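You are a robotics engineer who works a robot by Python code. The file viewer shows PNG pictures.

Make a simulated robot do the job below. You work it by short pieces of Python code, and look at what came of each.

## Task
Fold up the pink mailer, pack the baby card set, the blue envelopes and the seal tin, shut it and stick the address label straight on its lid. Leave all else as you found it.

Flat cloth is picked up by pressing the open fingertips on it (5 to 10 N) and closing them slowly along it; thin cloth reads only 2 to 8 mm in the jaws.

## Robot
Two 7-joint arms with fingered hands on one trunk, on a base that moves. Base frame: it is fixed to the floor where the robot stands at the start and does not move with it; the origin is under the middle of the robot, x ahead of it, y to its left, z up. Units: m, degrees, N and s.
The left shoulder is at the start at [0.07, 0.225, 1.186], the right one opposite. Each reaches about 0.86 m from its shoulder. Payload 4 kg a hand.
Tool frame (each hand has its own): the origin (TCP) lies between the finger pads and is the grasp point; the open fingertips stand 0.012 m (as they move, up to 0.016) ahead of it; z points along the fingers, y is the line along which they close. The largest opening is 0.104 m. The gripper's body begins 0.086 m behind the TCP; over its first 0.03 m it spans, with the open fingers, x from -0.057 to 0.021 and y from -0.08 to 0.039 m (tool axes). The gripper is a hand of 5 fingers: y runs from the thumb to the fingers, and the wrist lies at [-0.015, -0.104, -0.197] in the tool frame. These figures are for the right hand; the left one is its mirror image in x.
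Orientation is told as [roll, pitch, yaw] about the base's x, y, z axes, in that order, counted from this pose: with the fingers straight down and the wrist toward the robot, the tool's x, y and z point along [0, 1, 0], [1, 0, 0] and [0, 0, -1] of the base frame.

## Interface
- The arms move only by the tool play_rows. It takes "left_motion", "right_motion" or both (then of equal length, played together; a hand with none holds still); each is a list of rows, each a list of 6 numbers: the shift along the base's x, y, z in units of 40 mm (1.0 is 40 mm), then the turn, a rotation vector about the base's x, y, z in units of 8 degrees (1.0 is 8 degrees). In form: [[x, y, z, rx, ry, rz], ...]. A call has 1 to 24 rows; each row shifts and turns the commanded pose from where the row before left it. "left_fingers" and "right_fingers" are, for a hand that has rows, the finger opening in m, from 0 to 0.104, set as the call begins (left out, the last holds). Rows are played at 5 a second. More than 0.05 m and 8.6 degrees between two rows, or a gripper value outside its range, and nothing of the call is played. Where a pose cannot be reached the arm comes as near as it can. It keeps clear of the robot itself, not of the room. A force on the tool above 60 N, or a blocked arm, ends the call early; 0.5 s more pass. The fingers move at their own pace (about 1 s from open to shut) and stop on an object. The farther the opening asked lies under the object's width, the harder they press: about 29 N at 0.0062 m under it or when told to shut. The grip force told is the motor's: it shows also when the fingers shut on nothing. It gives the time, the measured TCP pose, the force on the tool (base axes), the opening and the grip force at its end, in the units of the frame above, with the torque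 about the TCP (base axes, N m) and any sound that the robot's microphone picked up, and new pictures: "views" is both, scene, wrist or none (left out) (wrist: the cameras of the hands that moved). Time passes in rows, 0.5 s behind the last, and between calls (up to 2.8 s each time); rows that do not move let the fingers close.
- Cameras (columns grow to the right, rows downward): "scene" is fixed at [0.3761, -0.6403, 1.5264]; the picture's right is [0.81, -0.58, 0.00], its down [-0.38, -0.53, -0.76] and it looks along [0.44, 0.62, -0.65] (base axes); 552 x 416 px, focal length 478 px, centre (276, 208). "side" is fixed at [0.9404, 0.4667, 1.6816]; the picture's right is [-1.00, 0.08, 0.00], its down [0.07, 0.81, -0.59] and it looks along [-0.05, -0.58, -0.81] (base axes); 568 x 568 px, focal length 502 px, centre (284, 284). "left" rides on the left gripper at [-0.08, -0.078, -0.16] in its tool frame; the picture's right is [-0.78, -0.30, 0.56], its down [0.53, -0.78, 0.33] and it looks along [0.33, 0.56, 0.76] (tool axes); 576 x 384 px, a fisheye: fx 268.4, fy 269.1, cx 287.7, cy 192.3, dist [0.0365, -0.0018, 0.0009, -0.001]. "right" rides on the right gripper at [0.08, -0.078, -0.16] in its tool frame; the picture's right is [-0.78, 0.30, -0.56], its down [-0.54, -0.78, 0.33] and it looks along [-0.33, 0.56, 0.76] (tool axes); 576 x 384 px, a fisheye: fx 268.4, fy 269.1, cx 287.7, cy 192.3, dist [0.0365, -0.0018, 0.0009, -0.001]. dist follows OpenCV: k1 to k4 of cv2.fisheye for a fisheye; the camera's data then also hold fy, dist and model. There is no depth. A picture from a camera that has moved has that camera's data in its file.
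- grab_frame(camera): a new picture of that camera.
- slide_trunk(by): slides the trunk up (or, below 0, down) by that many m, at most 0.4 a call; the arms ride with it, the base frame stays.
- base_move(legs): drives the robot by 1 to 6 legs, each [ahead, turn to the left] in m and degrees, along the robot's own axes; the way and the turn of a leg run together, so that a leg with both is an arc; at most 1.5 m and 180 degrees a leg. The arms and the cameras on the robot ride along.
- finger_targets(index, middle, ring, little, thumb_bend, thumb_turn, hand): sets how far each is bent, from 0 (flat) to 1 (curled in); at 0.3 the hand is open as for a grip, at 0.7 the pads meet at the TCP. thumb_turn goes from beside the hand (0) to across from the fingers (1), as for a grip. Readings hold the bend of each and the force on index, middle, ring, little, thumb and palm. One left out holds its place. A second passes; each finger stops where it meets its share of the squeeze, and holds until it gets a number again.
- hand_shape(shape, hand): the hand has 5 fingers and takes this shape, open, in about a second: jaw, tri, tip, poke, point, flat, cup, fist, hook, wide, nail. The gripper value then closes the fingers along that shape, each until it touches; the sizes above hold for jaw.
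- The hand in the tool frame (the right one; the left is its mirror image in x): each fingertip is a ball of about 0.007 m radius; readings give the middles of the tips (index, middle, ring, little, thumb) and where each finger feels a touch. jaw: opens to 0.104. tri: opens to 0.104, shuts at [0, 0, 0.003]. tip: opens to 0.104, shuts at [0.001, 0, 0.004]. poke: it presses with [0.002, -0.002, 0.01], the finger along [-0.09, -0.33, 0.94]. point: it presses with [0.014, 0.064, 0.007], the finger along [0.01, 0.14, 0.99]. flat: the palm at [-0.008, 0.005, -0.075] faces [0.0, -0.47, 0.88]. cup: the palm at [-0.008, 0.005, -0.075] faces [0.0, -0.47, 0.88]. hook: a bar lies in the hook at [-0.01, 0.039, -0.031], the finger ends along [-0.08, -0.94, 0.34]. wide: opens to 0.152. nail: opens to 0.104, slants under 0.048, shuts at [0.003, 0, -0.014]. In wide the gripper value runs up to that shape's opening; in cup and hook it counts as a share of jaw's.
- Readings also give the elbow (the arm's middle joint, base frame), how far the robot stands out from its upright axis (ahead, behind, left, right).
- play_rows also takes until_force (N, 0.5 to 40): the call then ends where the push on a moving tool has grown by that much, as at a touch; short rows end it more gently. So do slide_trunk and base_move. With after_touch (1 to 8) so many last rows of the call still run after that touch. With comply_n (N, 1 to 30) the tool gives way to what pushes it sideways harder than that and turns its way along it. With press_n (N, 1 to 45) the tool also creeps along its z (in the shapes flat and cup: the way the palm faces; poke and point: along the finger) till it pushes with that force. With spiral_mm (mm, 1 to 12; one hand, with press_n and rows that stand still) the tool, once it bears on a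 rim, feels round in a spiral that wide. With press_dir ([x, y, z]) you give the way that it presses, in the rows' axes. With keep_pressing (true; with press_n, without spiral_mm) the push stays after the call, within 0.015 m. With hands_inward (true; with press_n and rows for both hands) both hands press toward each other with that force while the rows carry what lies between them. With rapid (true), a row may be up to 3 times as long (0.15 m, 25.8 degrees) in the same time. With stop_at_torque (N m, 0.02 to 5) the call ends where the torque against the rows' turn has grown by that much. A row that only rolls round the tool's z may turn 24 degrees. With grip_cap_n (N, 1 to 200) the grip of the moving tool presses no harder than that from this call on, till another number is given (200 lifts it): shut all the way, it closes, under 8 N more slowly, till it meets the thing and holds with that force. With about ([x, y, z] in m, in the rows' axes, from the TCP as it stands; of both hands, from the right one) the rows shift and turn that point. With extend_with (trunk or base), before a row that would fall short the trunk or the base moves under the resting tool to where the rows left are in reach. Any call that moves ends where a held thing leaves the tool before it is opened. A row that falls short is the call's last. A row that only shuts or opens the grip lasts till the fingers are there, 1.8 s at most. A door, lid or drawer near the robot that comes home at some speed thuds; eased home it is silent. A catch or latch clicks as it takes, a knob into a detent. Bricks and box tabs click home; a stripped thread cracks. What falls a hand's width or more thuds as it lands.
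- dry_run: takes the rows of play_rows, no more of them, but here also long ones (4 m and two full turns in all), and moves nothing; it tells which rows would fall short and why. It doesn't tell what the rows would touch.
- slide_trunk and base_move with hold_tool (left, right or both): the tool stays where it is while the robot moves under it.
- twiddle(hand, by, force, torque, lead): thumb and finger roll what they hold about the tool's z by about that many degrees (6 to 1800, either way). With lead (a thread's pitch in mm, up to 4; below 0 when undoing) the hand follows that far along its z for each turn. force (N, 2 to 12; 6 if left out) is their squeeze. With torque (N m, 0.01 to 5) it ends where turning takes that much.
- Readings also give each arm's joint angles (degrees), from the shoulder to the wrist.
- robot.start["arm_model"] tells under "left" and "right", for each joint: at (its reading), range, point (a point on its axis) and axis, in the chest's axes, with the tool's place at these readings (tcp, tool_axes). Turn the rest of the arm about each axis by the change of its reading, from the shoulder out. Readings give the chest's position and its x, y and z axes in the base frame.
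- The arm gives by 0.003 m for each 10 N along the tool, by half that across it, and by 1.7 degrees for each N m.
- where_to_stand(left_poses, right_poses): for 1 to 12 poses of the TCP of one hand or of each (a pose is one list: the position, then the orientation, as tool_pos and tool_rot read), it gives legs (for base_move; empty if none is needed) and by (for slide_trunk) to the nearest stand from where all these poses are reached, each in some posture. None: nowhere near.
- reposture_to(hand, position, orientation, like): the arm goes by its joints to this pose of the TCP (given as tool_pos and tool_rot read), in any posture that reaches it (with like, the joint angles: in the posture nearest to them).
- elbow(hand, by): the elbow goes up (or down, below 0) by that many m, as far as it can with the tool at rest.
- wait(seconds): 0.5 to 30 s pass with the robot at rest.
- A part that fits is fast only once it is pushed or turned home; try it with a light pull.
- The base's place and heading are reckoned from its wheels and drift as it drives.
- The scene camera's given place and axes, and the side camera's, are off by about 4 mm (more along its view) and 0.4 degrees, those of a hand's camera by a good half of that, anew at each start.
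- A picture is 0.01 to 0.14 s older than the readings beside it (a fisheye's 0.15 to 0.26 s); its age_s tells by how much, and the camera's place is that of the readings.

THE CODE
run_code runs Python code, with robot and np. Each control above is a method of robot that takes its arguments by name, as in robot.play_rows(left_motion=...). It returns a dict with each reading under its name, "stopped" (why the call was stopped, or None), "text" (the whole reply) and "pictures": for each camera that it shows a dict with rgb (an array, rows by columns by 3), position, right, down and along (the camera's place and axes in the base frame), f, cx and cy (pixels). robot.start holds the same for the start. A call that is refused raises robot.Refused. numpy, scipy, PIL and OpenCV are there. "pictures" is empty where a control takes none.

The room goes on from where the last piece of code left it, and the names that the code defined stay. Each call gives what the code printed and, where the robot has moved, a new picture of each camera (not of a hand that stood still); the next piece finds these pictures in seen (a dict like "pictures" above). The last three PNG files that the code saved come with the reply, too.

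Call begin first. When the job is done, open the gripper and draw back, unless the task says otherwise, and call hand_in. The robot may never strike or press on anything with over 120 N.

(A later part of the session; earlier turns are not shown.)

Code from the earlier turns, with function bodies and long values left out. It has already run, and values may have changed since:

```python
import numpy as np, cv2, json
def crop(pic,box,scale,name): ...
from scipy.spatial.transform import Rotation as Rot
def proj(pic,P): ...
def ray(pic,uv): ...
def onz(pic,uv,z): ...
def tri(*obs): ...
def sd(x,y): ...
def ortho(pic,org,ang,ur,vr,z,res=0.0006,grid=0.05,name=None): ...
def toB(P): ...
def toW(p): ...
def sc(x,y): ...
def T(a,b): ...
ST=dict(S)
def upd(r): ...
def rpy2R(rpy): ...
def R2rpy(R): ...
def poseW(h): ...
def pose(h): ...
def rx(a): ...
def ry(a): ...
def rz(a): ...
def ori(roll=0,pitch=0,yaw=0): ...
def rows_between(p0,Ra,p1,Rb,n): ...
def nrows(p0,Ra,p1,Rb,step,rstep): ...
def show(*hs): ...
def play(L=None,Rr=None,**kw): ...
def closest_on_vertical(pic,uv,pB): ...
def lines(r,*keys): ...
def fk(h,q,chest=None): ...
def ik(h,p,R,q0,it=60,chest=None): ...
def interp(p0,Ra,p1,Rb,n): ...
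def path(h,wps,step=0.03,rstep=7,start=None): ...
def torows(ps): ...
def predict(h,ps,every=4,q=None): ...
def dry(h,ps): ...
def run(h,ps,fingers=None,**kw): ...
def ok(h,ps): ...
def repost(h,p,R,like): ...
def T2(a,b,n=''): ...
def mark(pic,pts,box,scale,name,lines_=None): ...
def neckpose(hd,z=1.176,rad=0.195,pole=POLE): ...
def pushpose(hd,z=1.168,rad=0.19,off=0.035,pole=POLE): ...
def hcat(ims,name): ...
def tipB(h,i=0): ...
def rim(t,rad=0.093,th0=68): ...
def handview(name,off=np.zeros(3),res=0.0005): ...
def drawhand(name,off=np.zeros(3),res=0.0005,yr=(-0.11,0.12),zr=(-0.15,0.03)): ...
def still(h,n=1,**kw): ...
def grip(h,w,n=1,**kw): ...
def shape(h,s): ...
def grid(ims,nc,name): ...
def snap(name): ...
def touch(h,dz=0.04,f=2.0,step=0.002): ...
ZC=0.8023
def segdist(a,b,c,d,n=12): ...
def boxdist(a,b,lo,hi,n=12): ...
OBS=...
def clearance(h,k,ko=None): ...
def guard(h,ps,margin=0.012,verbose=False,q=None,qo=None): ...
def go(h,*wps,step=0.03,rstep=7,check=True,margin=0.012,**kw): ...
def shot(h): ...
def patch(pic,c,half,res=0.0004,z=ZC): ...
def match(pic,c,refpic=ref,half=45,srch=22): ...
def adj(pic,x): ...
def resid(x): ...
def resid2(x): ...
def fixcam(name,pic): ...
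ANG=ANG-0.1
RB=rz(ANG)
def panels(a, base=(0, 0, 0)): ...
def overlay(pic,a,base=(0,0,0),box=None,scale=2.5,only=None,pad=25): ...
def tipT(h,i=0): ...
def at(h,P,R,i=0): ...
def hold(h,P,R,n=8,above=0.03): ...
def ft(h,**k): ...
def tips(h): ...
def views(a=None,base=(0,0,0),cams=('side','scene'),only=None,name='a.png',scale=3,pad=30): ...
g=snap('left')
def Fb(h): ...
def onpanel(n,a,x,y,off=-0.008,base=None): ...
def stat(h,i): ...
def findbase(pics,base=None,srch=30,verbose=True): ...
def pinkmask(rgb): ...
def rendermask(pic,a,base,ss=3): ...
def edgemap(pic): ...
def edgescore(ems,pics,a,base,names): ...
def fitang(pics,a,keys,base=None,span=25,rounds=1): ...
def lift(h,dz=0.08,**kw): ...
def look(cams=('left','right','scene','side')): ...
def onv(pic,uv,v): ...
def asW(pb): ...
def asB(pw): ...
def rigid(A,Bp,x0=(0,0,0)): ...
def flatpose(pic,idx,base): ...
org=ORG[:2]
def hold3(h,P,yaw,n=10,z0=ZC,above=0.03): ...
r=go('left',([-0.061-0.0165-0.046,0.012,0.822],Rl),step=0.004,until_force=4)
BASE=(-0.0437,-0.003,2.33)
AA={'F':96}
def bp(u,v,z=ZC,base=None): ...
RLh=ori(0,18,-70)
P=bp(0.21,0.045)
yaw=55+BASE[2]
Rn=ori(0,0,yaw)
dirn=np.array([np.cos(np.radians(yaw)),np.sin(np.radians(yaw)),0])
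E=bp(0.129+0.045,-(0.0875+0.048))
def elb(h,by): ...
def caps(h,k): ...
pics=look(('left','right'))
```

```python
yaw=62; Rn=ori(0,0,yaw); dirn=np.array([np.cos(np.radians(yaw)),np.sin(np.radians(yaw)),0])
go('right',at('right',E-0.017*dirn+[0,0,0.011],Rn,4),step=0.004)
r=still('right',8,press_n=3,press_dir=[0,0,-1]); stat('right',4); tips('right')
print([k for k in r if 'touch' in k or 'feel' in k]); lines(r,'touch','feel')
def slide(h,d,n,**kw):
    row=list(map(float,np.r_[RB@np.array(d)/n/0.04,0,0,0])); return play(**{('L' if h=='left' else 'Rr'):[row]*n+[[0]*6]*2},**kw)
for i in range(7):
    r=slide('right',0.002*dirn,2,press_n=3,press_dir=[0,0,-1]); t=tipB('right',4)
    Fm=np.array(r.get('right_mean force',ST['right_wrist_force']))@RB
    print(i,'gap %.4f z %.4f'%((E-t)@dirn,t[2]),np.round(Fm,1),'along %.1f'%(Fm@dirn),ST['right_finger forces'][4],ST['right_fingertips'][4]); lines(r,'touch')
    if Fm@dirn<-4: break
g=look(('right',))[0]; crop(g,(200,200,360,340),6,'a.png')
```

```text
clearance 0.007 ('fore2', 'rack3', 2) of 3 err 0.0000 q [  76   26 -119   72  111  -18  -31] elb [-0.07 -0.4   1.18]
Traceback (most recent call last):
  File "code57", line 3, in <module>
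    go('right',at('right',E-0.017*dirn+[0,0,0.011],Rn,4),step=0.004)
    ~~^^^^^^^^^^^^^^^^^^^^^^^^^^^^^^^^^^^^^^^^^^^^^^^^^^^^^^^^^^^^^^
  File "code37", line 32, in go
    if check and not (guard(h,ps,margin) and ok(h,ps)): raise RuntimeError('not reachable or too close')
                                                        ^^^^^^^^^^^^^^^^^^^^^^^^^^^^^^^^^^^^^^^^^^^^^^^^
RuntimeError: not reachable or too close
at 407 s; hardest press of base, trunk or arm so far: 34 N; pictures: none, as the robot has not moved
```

```python
for k in[k for k in OBS if k.startswith('rack')]: OBS.pop(k)
RP=np.array([(0.0,0.8),(0.0,0.83),(0.115,1.035),(0.225,1.045),(0.225,0.8)],np.float32)
def rackdist(a,b,n=12):
    A=a+np.linspace(0,1,n)[:,None]*(b-a); d=[max(0,-cv2.pointPolygonTest(RP*1000,(float(p[0]*1000),float(p[2]*1000)),True)/1000) for p in A]
    return np.hypot(d,np.maximum(0,np.maximum(A[:,1]+0.298,-0.53-A[:,1]))).min()
def clearance(h,k,ko=None):
    out=[]
    for n,a,b,rad in caps(h,k):
        for o,(lo,hi) in OBS.items(): out.append((boxdist(a,b,lo,hi)-rad,n,o))
        if h=='right': out.append((rackdist(a,b)-rad,n,'rack'))
        if ko is not None:
            oh='left' if h=='right' else 'right'
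            for n2,c,d,r2 in caps(oh,ko): out.append((segdist(a,b,c,d)-rad-r2,n,oh+' '+n2))
    return min(out)
go('right',at('right',E-0.017*dirn+[0,0,0.011],Rn,4),step=0.004)
print(clearance('right',fk('right',ST['right_joint angles'])))
r=still('right',8,press_n=3,press_dir=[0,0,-1]); stat('right',4); tips('right')
print([k for k in r if 'touch' in k or 'feel' in k]); lines(r,'touch','feel')
def slide(h,d,n,**kw):
    row=list(map(float,np.r_[RB@np.array(d)/n/0.04,0,0,0])); return play(**{('L' if h=='left' else 'Rr'):[row]*n+[[0]*6]*2},**kw)
for i in range(7):
    r=slide('right',0.002*dirn,2,press_n=3,press_dir=[0,0,-1]); t=tipB('right',4)
    Fm=np.array(r.get('right_mean force',ST['right_wrist_force']))@RB
    print(i,'gap %.4f z %.4f'%((E-t)@dirn,t[2]),np.round(Fm,1),'along %.1f'%(Fm@dirn),ST['right_finger forces'][4],ST['right_fingertips'][4]); lines(r,'touch')
    if Fm@dirn<-4: break
g=look(('right',))[0]; crop(g,(200,200,360,340),6,'a.png')
```

```text
(np.float64(0.014410088648644362), 'fore2', 'rack')
right [ 0.1292 -0.1442  0.809 ] [-0.3 -0.4  2.1] [0.0, 0.0, 0.0, 0.0, 2.8, 0.1]
right [0.95, 0.95, 0.95, 0.95, 0.43, 1.0] [[5, -11, -49], [-10, -12, -49], [-24, -16, -54], [-34, -13, -59], [1, -28, -16]]
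['left_touch', 'right_touch']
  | left_touch: [[-0.0112, 0.0704, 0.0039], -, -, -, -]
  | right_touch: [-, -, -, -, [-0.0012, -0.0264, -0.0071]]
0 gap 0.0141 z 0.8076 [-0.9 -0.7  3.4] along -1.0 3.4 [0.0008, -0.0281, -0.0157]
  | left_touch: [[-0.0112, 0.0691, 0.0052], -, -, -, -]
  | right_touch: [-, -, -, -, [-0.0014, -0.0267, -0.0072]]
1 gap 0.0117 z 0.8081 [-0.4 -0.7  2.4] along -0.8 1.3 [0.0008, -0.0281, -0.0157]
  | left_touch: [[-0.0119, 0.0682, 0.0047], -, -, -, -]
  | right_touch: [-, -, -, -, [-0.001, -0.0267, -0.007]]
2 gap 0.0106 z 0.8087 [-0.1 -0.9  2.8] along -0.9 3.1 [0.0008, -0.0281, -0.0157]
  | left_touch: [[-0.0107, 0.0689, 0.005], -, -, -, -]
  | right_touch: [-, -, -, -, [-0.0004, -0.0257, -0.0074]]
3 gap 0.0068 z 0.8070 [-0.2 -1.1  3.2] along -1.1 2.4 [0.0008, -0.0281, -0.0157]
  | left_touch: [[-0.0108, 0.069, 0.0056], -, -, -, -]
  | right_touch: [-, -, -, -, [-0.0008, -0.0259, -0.0066]]
4 gap 0.0048 z 0.8082 [-0.5 -1.4  2.8] along -1.4 2.8 [0.0008, -0.0281, -0.0157]
  | left_touch: [[-0.0111, 0.0689, 0.0046], -, -, -, -]
  | right_touch: [-, -, -, -, [-0.0008, -0.0254, -0.0069]]
5 gap 0.0048 z 0.8068 [-1.2 -1.8  3.6] along -2.1 4.9 [0.0013, -0.0289, -0.0143]
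  | left_touch: [[-0.0108, 0.0685, 0.0047], -, -, -, -]
  | right_touch: [-, -, -, -, [-0.0006, -0.024, -0.0068]]
6 gap 0.0049 z 0.8085 [-1.6 -2.9  3.3] along -3.3 5.6 [0.0018, -0.0288, -0.0149]
  | left_touch: [[-0.0108, 0.0687, 0.005], -, -, -, -]
  | right_touch: [-, -, -, -, [-0.0025, -0.0242, -0.007]]
at 418 s; hardest press of base, trunk or arm so far: 34 N; pictures: scene, right, side, a.png
```

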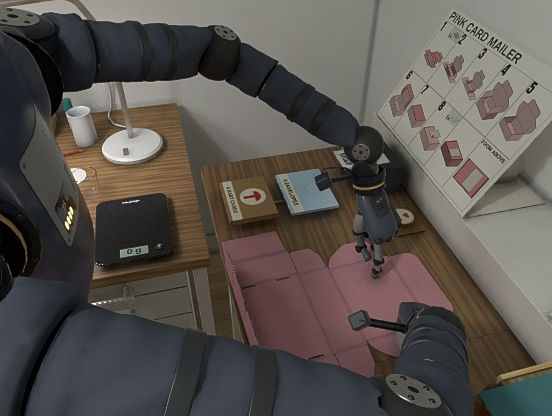

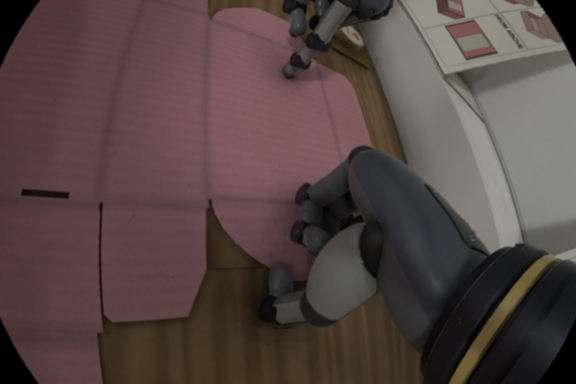

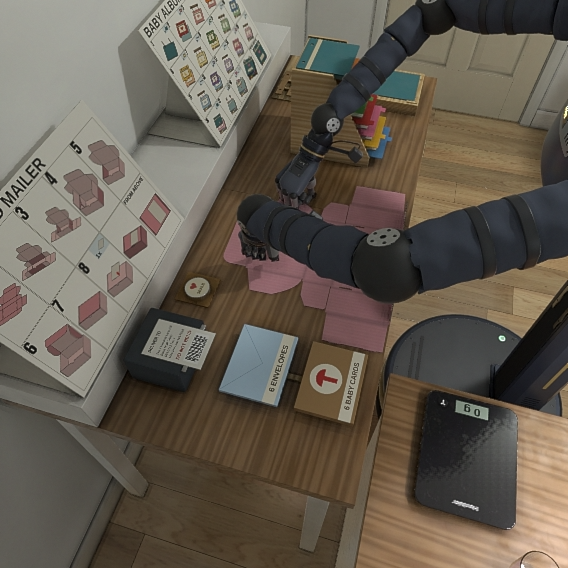

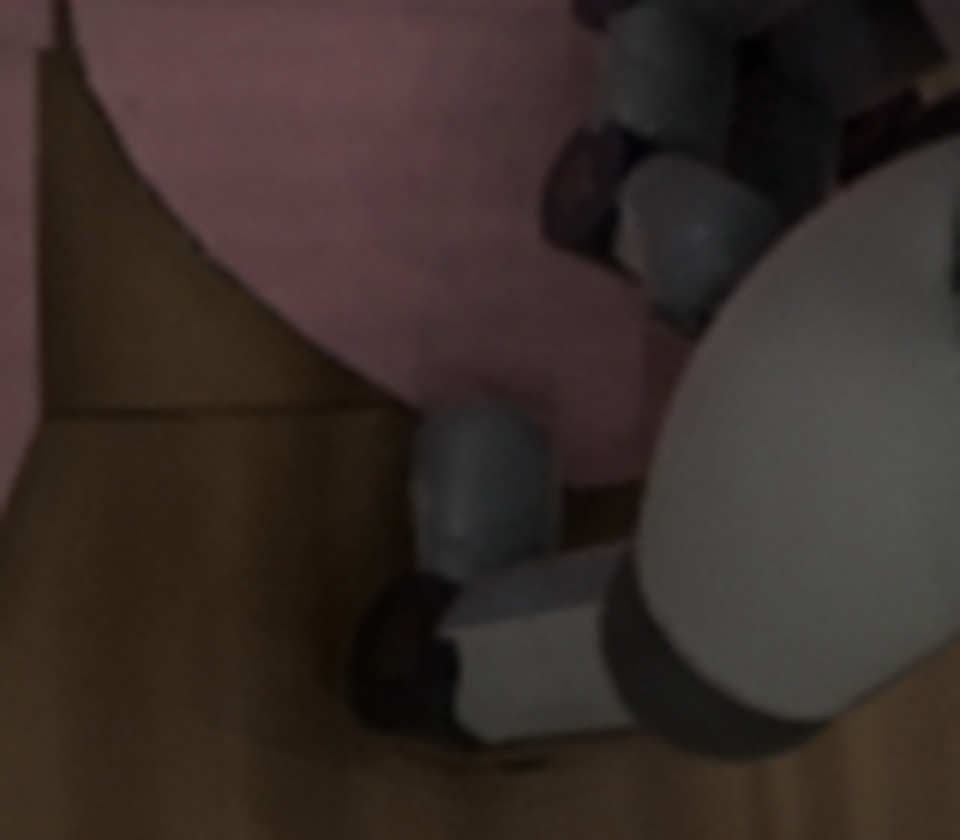

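```python
for i in range(4):
    r=slide('right',np.array([0,0,0.003])+0.0005*dirn,3); t=tipB('right',4)
    Fm=np.array(r.get('right_mean force',ST['right_wrist_force']))@RB
    print(i,'gap %.4f z %.4f'%((E-t)@dirn,t[2]),np.round(Fm,1),'along %.1f'%(Fm@dirn),ST['right_finger forces'][4],ST['right_fingertips'][4],r['right_touch'][4])
g=look(('right',))[0]; crop(g,(200,200,360,340),6,'a.png')
```

```text
0 gap 0.0034 z 0.8087 [-1.4 -3.   0. ] along -3.3 3.1 [0.0007, -0.0292, -0.015] [-0.0017, -0.0243, -0.0066]
1 gap 0.0023 z 0.8103 [-0.8 -3.3 -0.2] along -3.3 3.4 [0.0006, -0.0285, -0.0134] [-0.0016, -0.0235, -0.0072]
2 gap 0.0019 z 0.8147 [-1.8 -2.9 -0.4] along -3.4 3.4 [0.0006, -0.0285, -0.0134] [-0.002, -0.0241, -0.0062]
3 gap 0.0036 z 0.8174 [-1.5 -3.2  0.4] along -3.5 3.5 [0.0017, -0.0294, -0.0143] [-0.0012, -0.0234, -0.0058]
at 424 s; hardest press of base, trunk or arm so far: 34 N; pictures: scene, right, side, a.png
```

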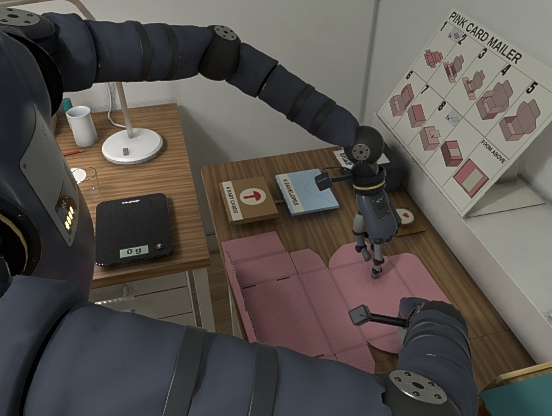

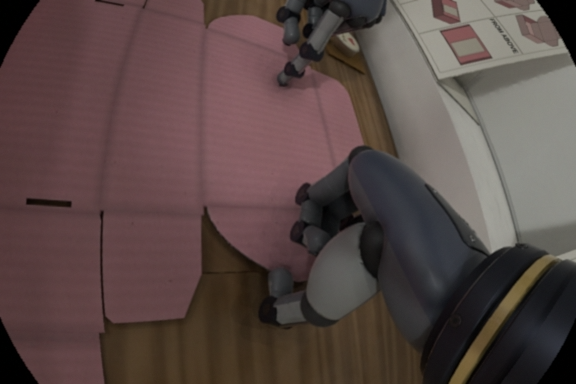

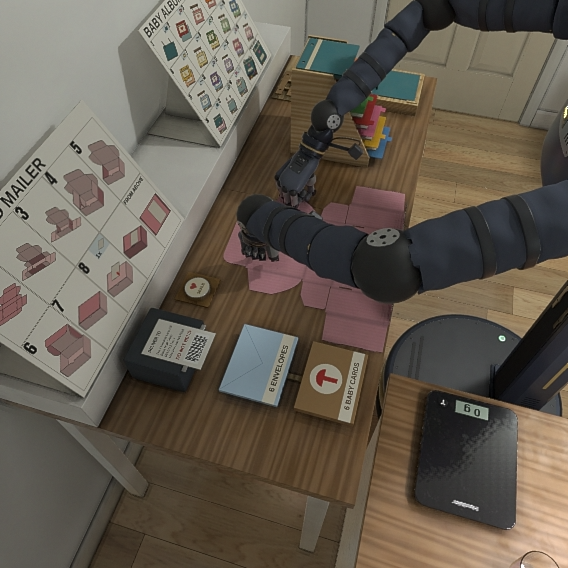

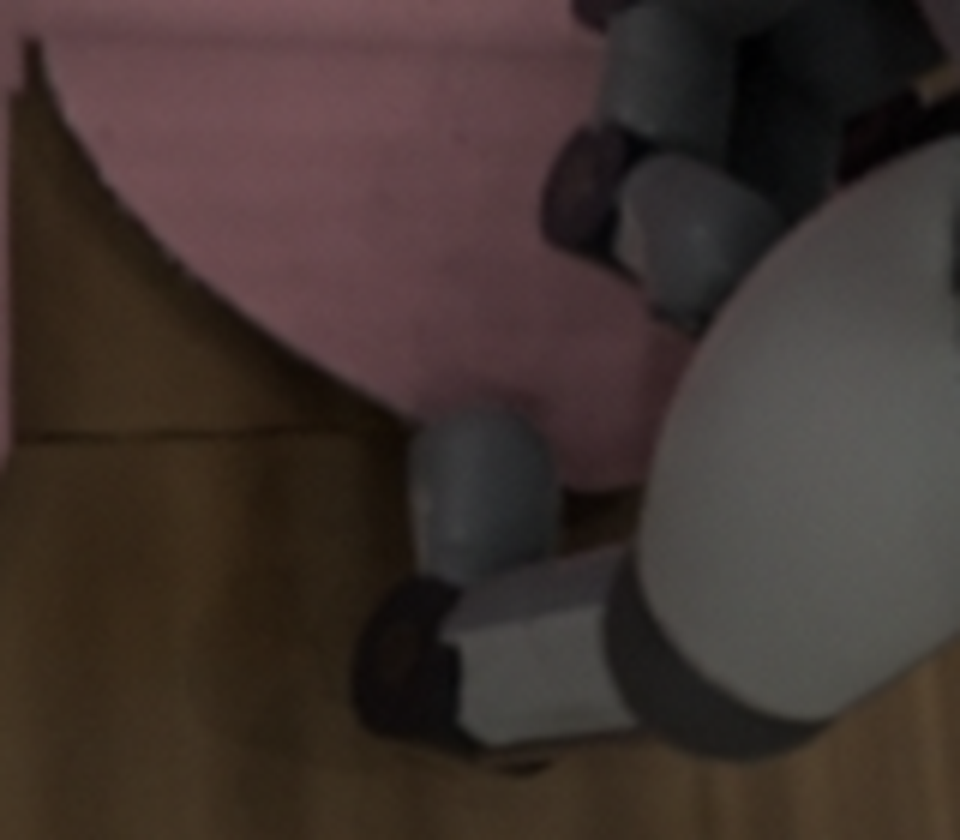

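```python
def hinge(n,a=None,base=None):
    (Rm,t),_=panels({**(AA if a is None else a),n:0},BASE if base is None else base)[n]; return t,Rm   # x outward, y along hinge, z inner normal (at fold 0)
def polar(n,P,a=None):
    t,Rm=hinge(n,a); q=Rm.T@(P-t); return np.degrees(np.arctan2(q[2],q[0])),np.hypot(q[0],q[2]),q[1]
def meanF(r,h): return np.array(r.get(h+'_mean force',ST[h+'_wrist_force']))@RB
def touchB(h,i):
    tt=ST[h+'_touch'][i]
    if tt is None or isinstance(tt,str): return None
    p,R=pose(h); return p+R@np.array(tt)
def carry(h,i,n,din,th_end,dth=8,pre=3.5,noff=(0,0.0052,0.008)):
    t,Rm=hinge(n); ax=-Rm[:,1]
    while True:
        C=tipB(h,i)+pose(h)[1]@np.array(noff); th,r_,y=polar(n,C)
        if th>=th_end-2: break
        d=min(dth,th_end-th); Q=Rot.from_rotvec(ax*np.radians(d)); C1=t+Q.apply(C-t)
        pd=Rot.from_rotvec(ax*np.radians(th+d/2)).apply(din)
        r=slide(h,C1-C,3,press_n=pre,press_dir=[float(x) for x in RB@pd]); Fm=meanF(r,h)
        C=tipB(h,i)+pose(h)[1]@np.array(noff); th,r1,y=polar(n,C); nrm=Rot.from_rotvec(ax*np.radians(th)).apply(Rm[:,2])
        print('th %.0f r %.4f y %.4f push %.1f lift %.1f'%(th,r1,y,-Fm@pd,-Fm@nrm),ST[h+'_finger forces'][i],ST[h+'_touch'][i])
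        if ST[h+'_finger forces'][i]<0.6 or r1<r_-0.006 or r['stopped']: print('lost?'); return False
    return True
print(polar('wR',tipB('right',4)+pose('right')[1]@np.array([0,0.0052,0.008])))
carry('right',4,'wR',dirn,45)
pics=look(); A1=fitang(pics,{**AA,'wR':45},['wR'])
hcat([overlay(p,A1,BASE,only=['lid','wR','tuck'],scale=2) for p in pics[:2]],'a.png')
```

```text
(np.float64(9.81596257147531), np.float64(0.04783308424795859), np.float64(0.046673412429028095))
th 19 r 0.0455 y 0.0466 push 3.5 lift 1.2 4.3 [-0.0034, -0.0237, -0.0053]
th 25 r 0.0471 y 0.0467 push 3.1 lift 1.6 3.8 [-0.002, -0.0235, -0.0061]
th 34 r 0.0460 y 0.0468 push 3.2 lift 1.0 3.6 [-0.0015, -0.0245, -0.0057]
th 42 r 0.0472 y 0.0479 push 3.6 lift 0.7 3.7 [-0.0017, -0.024, -0.0067]
th 46 r 0.0467 y 0.0481 push 4.1 lift 1.4 3.8 [-0.0011, -0.0239, -0.0077]
{'wR': 48.0}
at 431 s; hardest press of base, trunk or arm so far: 34 N; pictures: scene, right, side, a.png
```

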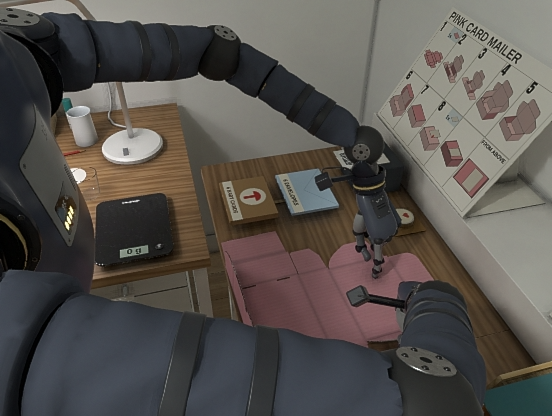

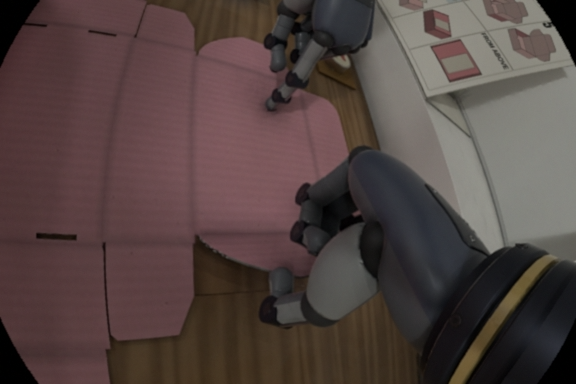

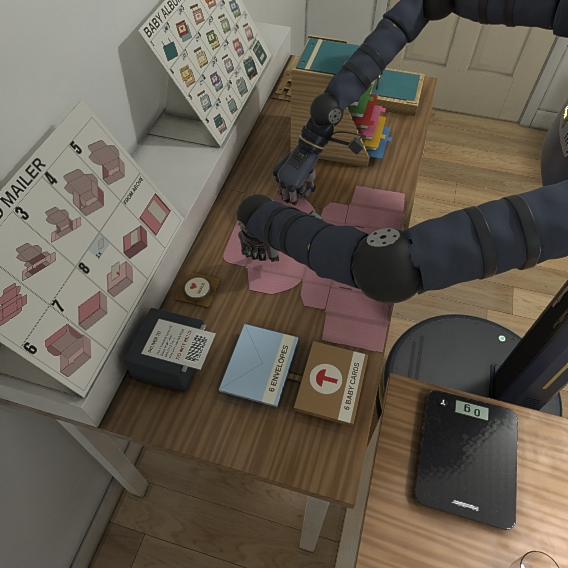

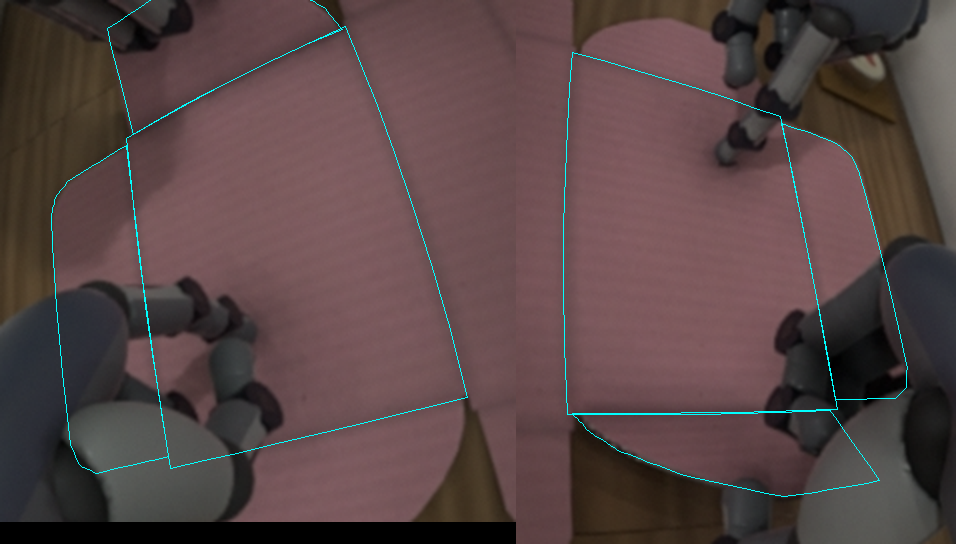

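```python
okk=carry('right',4,'wR',dirn,130,dth=10,pre=3.0)
pics=look(); A1=fitang(pics,{**AA,'wR':130},['wR'])
hcat([overlay(p,A1,BASE,only=['lid','wR','tuck'],scale=2) for p in pics[:2]],'a.png')
def release(h,i,n,back=48,out=0.006,noff=(0,0.0052,0.008)):
    t,Rm=hinge(n); ax=-Rm[:,1]; p,R=pose(h); C=tipB(h,i)+R@np.array(noff); rad=(C-t)-((C-t)@ax)*ax; rad/=np.linalg.norm(rad)
    w=[(p+t+Rot.from_rotvec(-ax*np.radians(d)).apply(C+rad*0.0015-t)-C,R) for d in np.arange(8,back+1,8)]
    return go(h,*w,step=0.006)
release('right',4,'wR',back=56); stat('right',4)
lift('right',0.06)
pics=look(); b=[flatpose(p,[0,2,5,6,7,8,9,11,13,15,16,19,20],BASE) for p in pics]; AA=fitang(pics,{**AA,'wR':90},['wR'])
hcat([overlay(p,AA,BASE,only=['lid','wR','tuck'],scale=2) for p in pics[:2]],'b.png')
```

```text
th 57 r 0.0471 y 0.0479 push 2.8 lift 1.1 3.0 [-0.0009, -0.0234, -0.007]
th 66 r 0.0478 y 0.0469 push 2.4 lift 1.0 2.5 [0.0003, -0.0229, -0.0077]
th 80 r 0.0475 y 0.0473 push 1.7 lift 1.0 1.8 [0.0035, -0.0238, -0.0084]
th 88 r 0.0459 y 0.0488 push 1.4 lift 1.2 1.8 [0.0046, -0.0223, -0.0079]
th 101 r 0.0437 y 0.0511 push 1.1 lift 0.9 0.9 [0.0069, -0.0225, -0.0084]
th 113 r 0.0397 y 0.0530 push 0.0 lift 0.8 0.8 [0.0066, -0.0235, -0.0085]
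th 122 r 0.0345 y 0.0558 push 0.4 lift 1.3 1.3 [0.0074, -0.0219, -0.0082]
th 131 r 0.0309 y 0.0579 push 0.6 lift 1.3 1.3 [0.0069, -0.0226, -0.0073]
{'wR': 137.0}
STOPPED: stopped in row 3 (right hand): the held thing left the tool; the commanded pose is now the measured one
right [ 0.1437 -0.0691  0.8367] [-0.9  0.3  1. ] [0.0, 1.0, 0.0, 0.1, 0.0, 0.1]
[-0.044  -0.0031  2.5246] 5 0.55
[-0.0422 -0.0046  2.3433] 5 0.38
[-0.0423 -0.0033  2.4384] 8 0.63
{'wR': 96.0}
at 445 s; hardest press of base, trunk or arm so far: 34 N; pictures: scene, right, left, side, a.png, b.png
```

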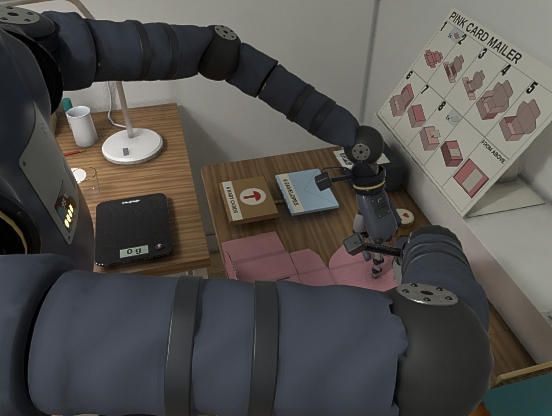

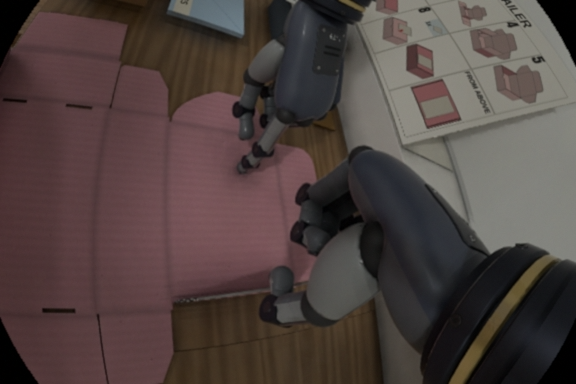

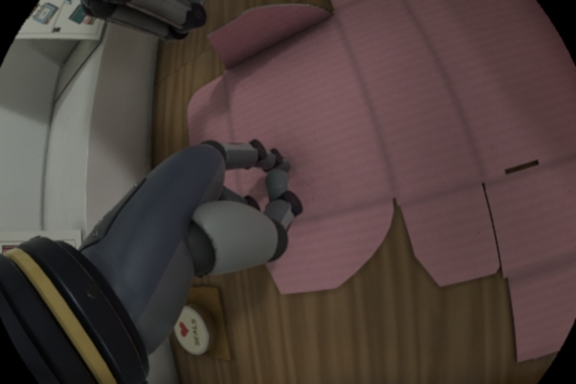

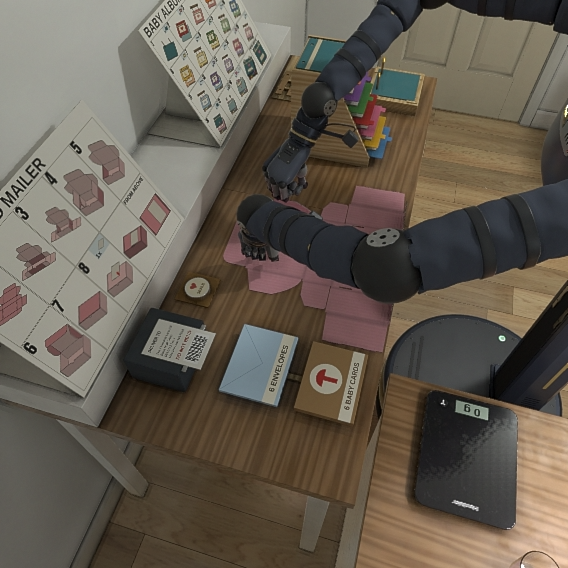

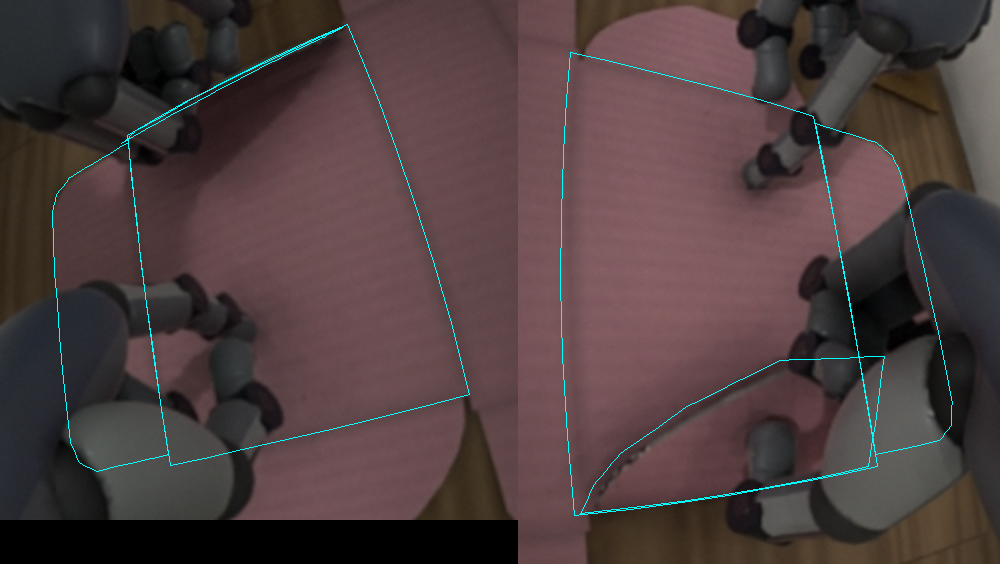

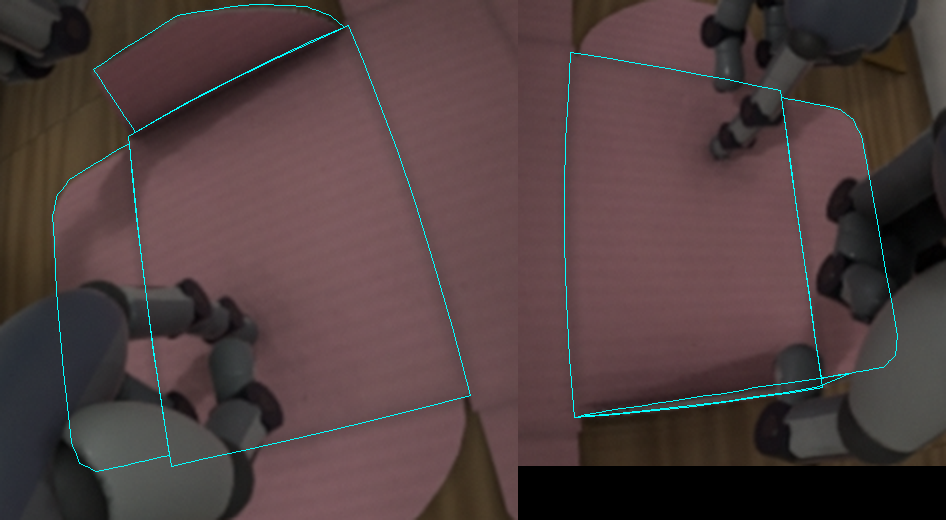

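```python
BASE=(-0.0428,-0.0036,2.42)
go('right',([0.08,-0.14,0.96],ori(0,0,40)),([-0.02,-0.16,0.97],ori(0,10,30)))
shape('right','point'); upd(robot.wait(seconds=1.5)); tips('right'); elb('right',-0.08)
def earpt(n,ang,x=0.05,z=0.032,off=-0.008,a=None):
    a={**(AA if a is None else a),n:ang}; (Rm,t),pts=panels(a,BASE)[n]; sy=np.sign((Rm.T@(pts[2]-t))[1]); return t+Rm@np.array([x,sy*z,off])
Rp=ori(0,22,30)
P=earpt('FR',8,off=0.010); print(P)
go('right',at('right',P+[0,0,0.07],Rp)); go('right',at('right',P,Rp),step=0.01,until_force=3)
for ang in(-20,-40,-60,-75):
    go('right',at('right',earpt('FR',ang,off=0.008),Rp),step=0.004,until_force=4); r=upd(robot.wait(seconds=0.5)); print(ang,np.round(meanF(r,'right'),2),ST['right_finger forces'][0])
pics=look(); A1=fitang(pics,{**AA,'FR':-60},['F','FR'],span=30)
hcat([overlay(p,A1,BASE,only=['F','FR','OR'],scale=2.5) for p in pics[1:]],'a.png')
```

```text
right [0.29, 1.0, 1.0, 1.0, 0.99, 0.87] [[14, 63, 0], [-9, -7, -57], [-25, -10, -61], [-37, -10, -67], [16, 31, -27]]
elbow [-0.127 -0.511  1.221] [80.4, 48.8, -96.8, 129.5, 53.6, -67.7, 58.0]
[-0.08217842 -0.14671204  0.83136221]
-20 [0.23 0.01 0.75] 0.4
-40 [ 0.58  0.13 -0.46] 0.6
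-60 [ 0.1  -1.   -0.16] 0.6
-75 [ 0.18 -0.12 -0.11] 0.7
{'F': 84.0, 'FR': -72.0}
at 465 s; hardest press of base, trunk or arm so far: 34 N; pictures: scene, right, left, side, a.png
```

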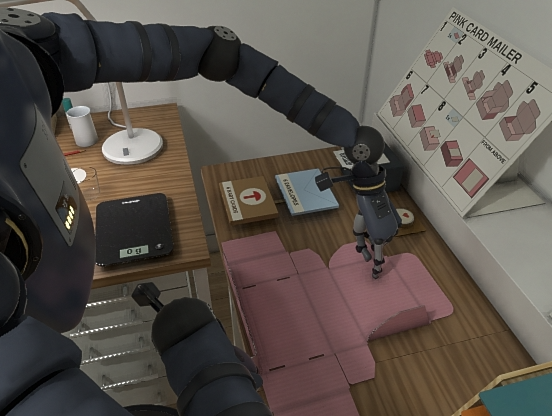

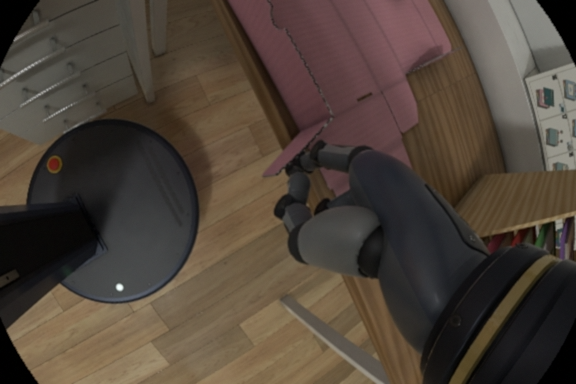

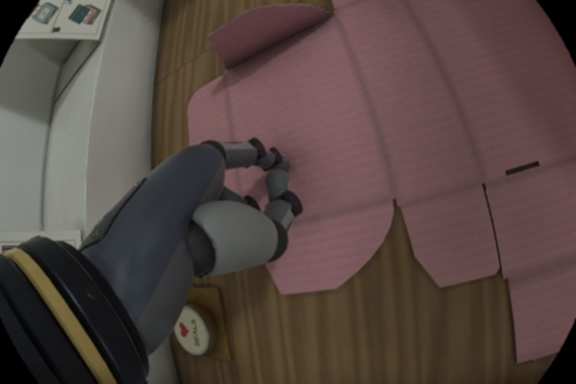

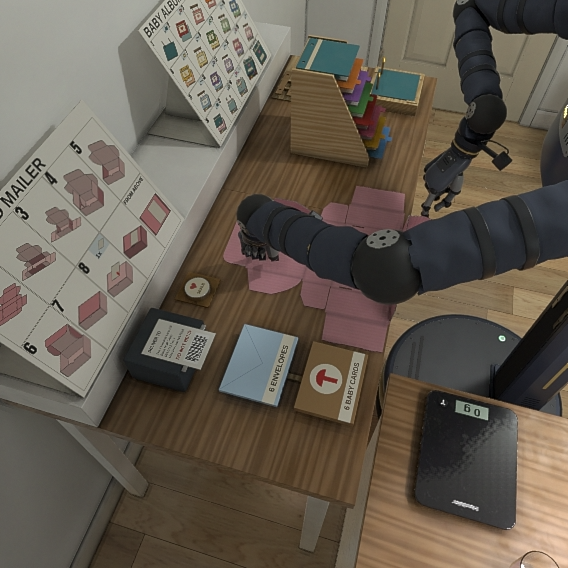

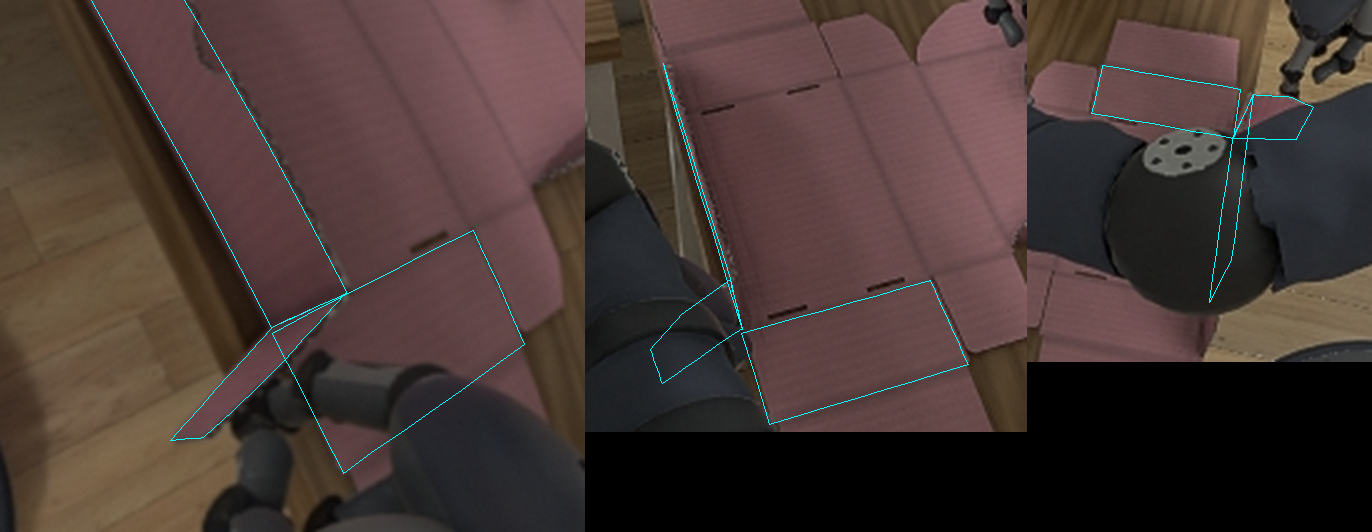

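```python
Rp=ori(0,28,30)
go('right',*[at('right',earpt('FR',a_,off=0.009),Rp) for a_ in(-55,-35,-15)],step=0.008)
lift('right',0.05)
pics=look(); AA=fitang(pics,{**AA,'FR':-30},['F','FR'],span=20)
def foldear(h,n,a0,a1,Rp,x=0.049,z=0.04,a=None):
    P=earpt(n,a0-12,x,z,a=a)
    go(h,at(h,P+[0,0,0.045],Rp)); go(h,at(h,P,Rp),step=0.01,until_force=2.5)
    angs=np.arange(a0,a1+0.1,(a1-a0)/np.ceil((a1-a0)/12))
    for seg in np.array_split(angs,3):
        r=go(h,*[at(h,earpt(n,a_,x,z,a=a),Rp) for a_ in seg],step=0.005,until_force=4); print(round(seg[-1]),Fb(h),ST[h+'_finger forces'])
        if r['stopped']: break
def unear(h,n,a1,Rp,x=0.049,z=0.04,a=None,back=58):
    go(h,*[at(h,earpt(n,a_,x,z,a=a),Rp) for a_ in np.arange(a1-10,a1-back-1,-12)],step=0.006); lift(h,0.05)
foldear('right','FR',AA['FR'],128,Rp,a={**AA,'F':91})
pics=look(); A1=fitang(pics,{**AA,'FR':128,'F':92},['F','FR'],span=15)
hcat([overlay(p,A1,BASE,only=['F','FR','OR'],scale=2.5) for p in pics[1:]],'a.png')
unear('right','FR',128,Rp,a={**AA,'F':91})
pics=look(); AA=fitang(pics,{**AA,'FR':88,'F':92},['F','FR'],span=15)
hcat([overlay(p,AA,BASE,only=['F','FR','OR'],scale=2.5) for p in pics[1:]],'b.png')
```

```text
{'F': 84.0, 'FR': -41.0}
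15 [-0.4 -0.9  0.6] [0.6, 0.0, 0.0, 0.1, 0.0, 0.1]
STOPPED: stopped in row 8 (right hand): the force on the tool changed by as much as was asked; the commanded pose now lies on the row's line, as far along as the tool got
72 [-4.6 -2.3  1.7] [5.0, 0.0, 0.0, 0.0, 0.0, 0.0]
{'F': 79.0, 'FR': 117.0}
{'F': 78.0, 'FR': 75.0}
at 485 s; hardest press of base, trunk or arm so far: 34 N; pictures: scene, right, left, side, a.png, b.png
```

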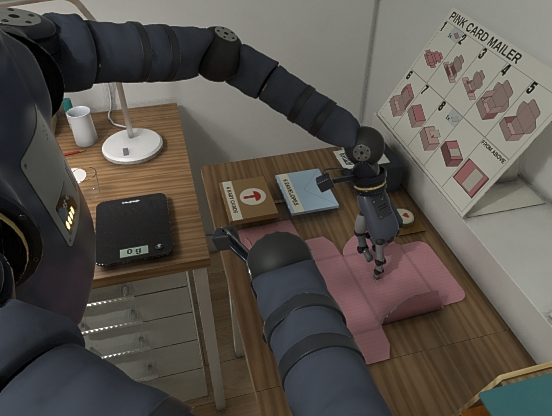

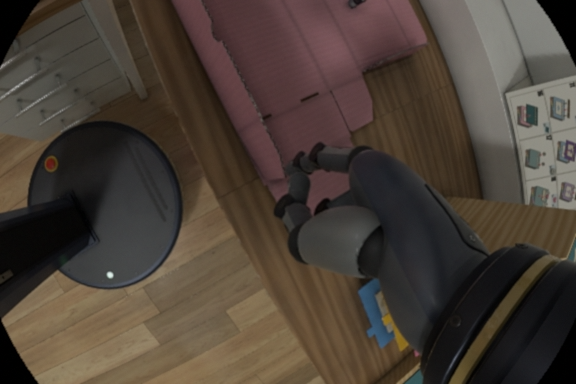

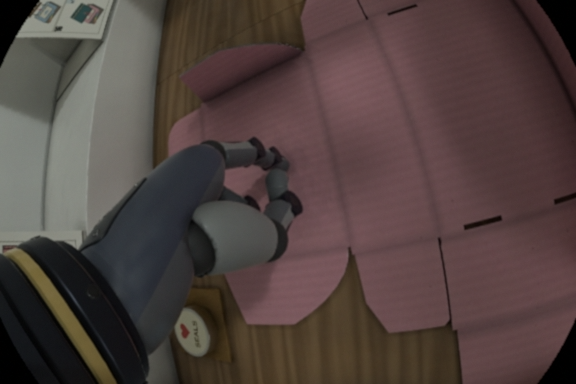

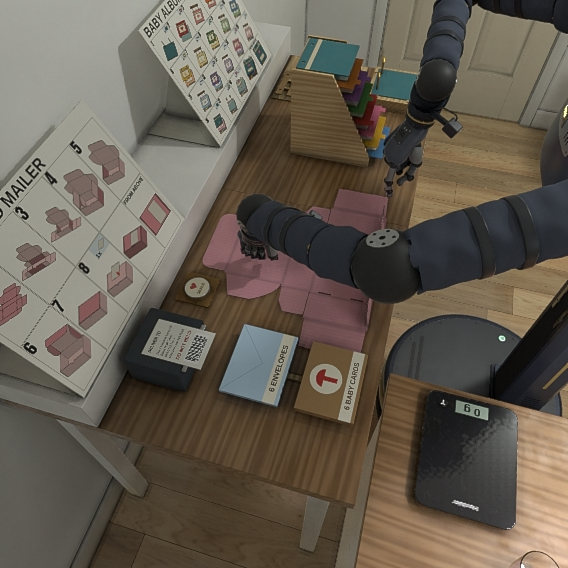

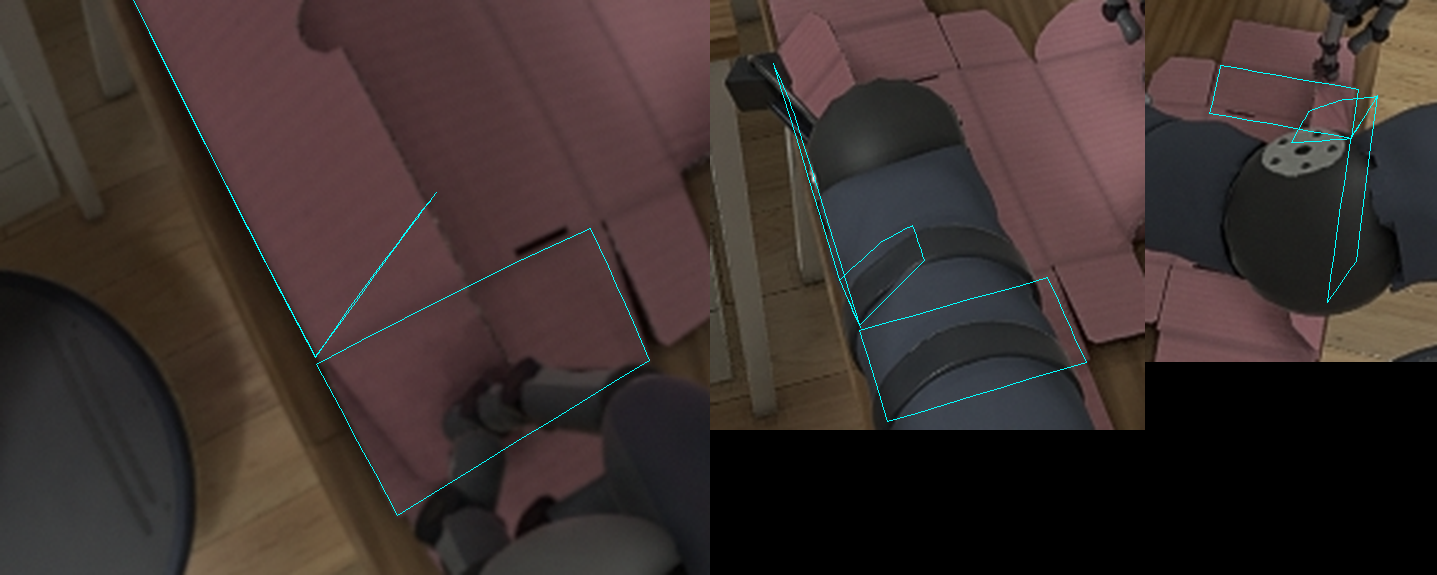

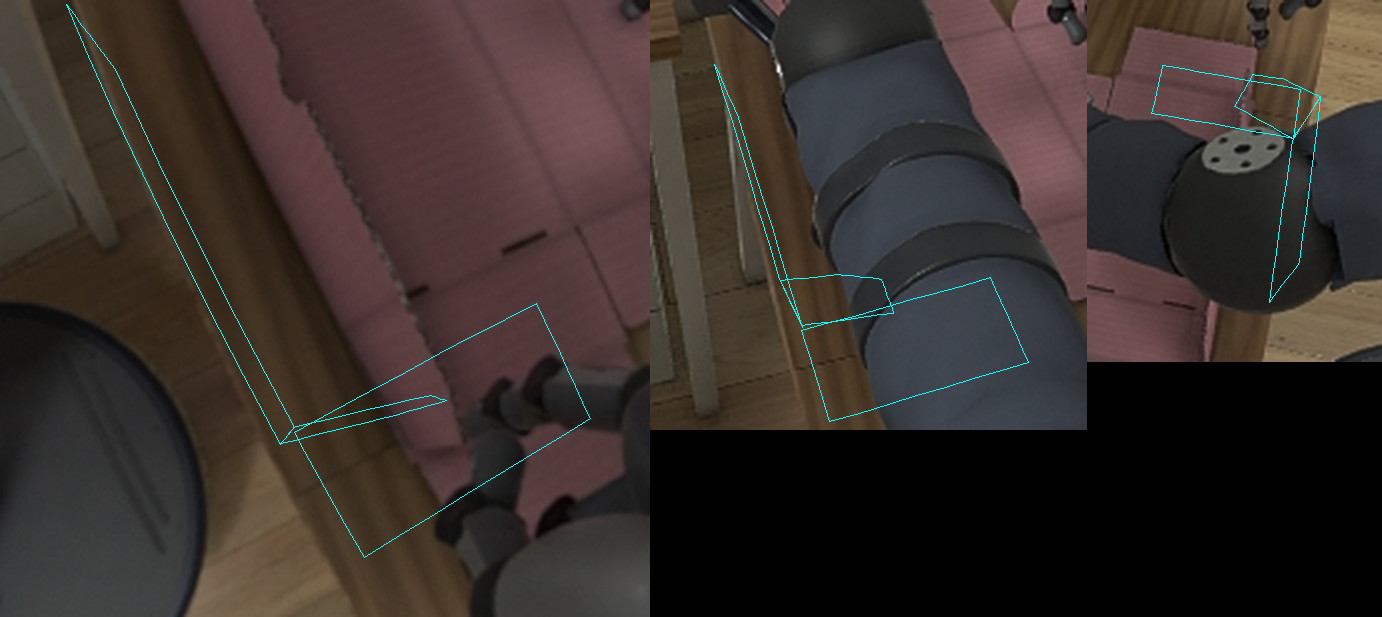

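```python
lift('right',0.04); go('right',([0.0,-0.19,0.98],ori(0,0,20)))
lift('left',0.10); go('left',([0.02,0.15,0.99],ori(0,0,-20)))
pics=look()
def coarse(pics,a,names,b0,span=(0.04,0.02,8)):
    ems=[edgemap(p) for p in pics]; best=(-1,b0)
    for sp,n in((np.array(span),9),(np.array(span)/4,7),(np.array(span)/12,7)):
        c=best[1]
        for du in np.linspace(-sp[0],sp[0],n):
            for dv in np.linspace(-sp[1],sp[1],n):
                for da in np.linspace(-sp[2],sp[2],n):
                    b=(c[0]+du,c[1]+dv,c[2]+da); s=edgescore(ems,pics,a,b,names)
                    if s>best[0]: best=(s,b)
    print(np.round(best[1],4)); return best[1]
b0=coarse(pics,AA,['IL','IR','BL','BR','wL','tuck'],(-0.015,-0.003,4),span=(0.02,0.015,5))
FLAT=[0,2,5,6,7,8,9,11,13,15,16,19,20]
bs=[flatpose(p,FLAT,b0) for p in pics]; BASE=tuple(np.mean([b for b in bs if b is not None],0))
AA=fitang(pics,{**AA,'F':100,'FR':0},['F','FR','FL','wR'],span=20,rounds=2)
hcat([overlay(p,AA,BASE,scale=2) for p in pics[:2]],'b.png')
```

```text
[0.     0.017  3.5833]
[-0.0028  0.0221  2.0985] 9 2.89
[-0.0032  0.0241  2.1377] 10 1.21
[-0.0028  0.0234  2.1847] 7 0.57
[-0.0031  0.0227  2.2023] 8 1.01
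{'F': 83.0, 'FR': 6.0, 'FL': 1.0, 'wR': 94.0}
at 492 s; hardest press of base, trunk or arm so far: 34 N; pictures: scene, right, left, side, b.png
```

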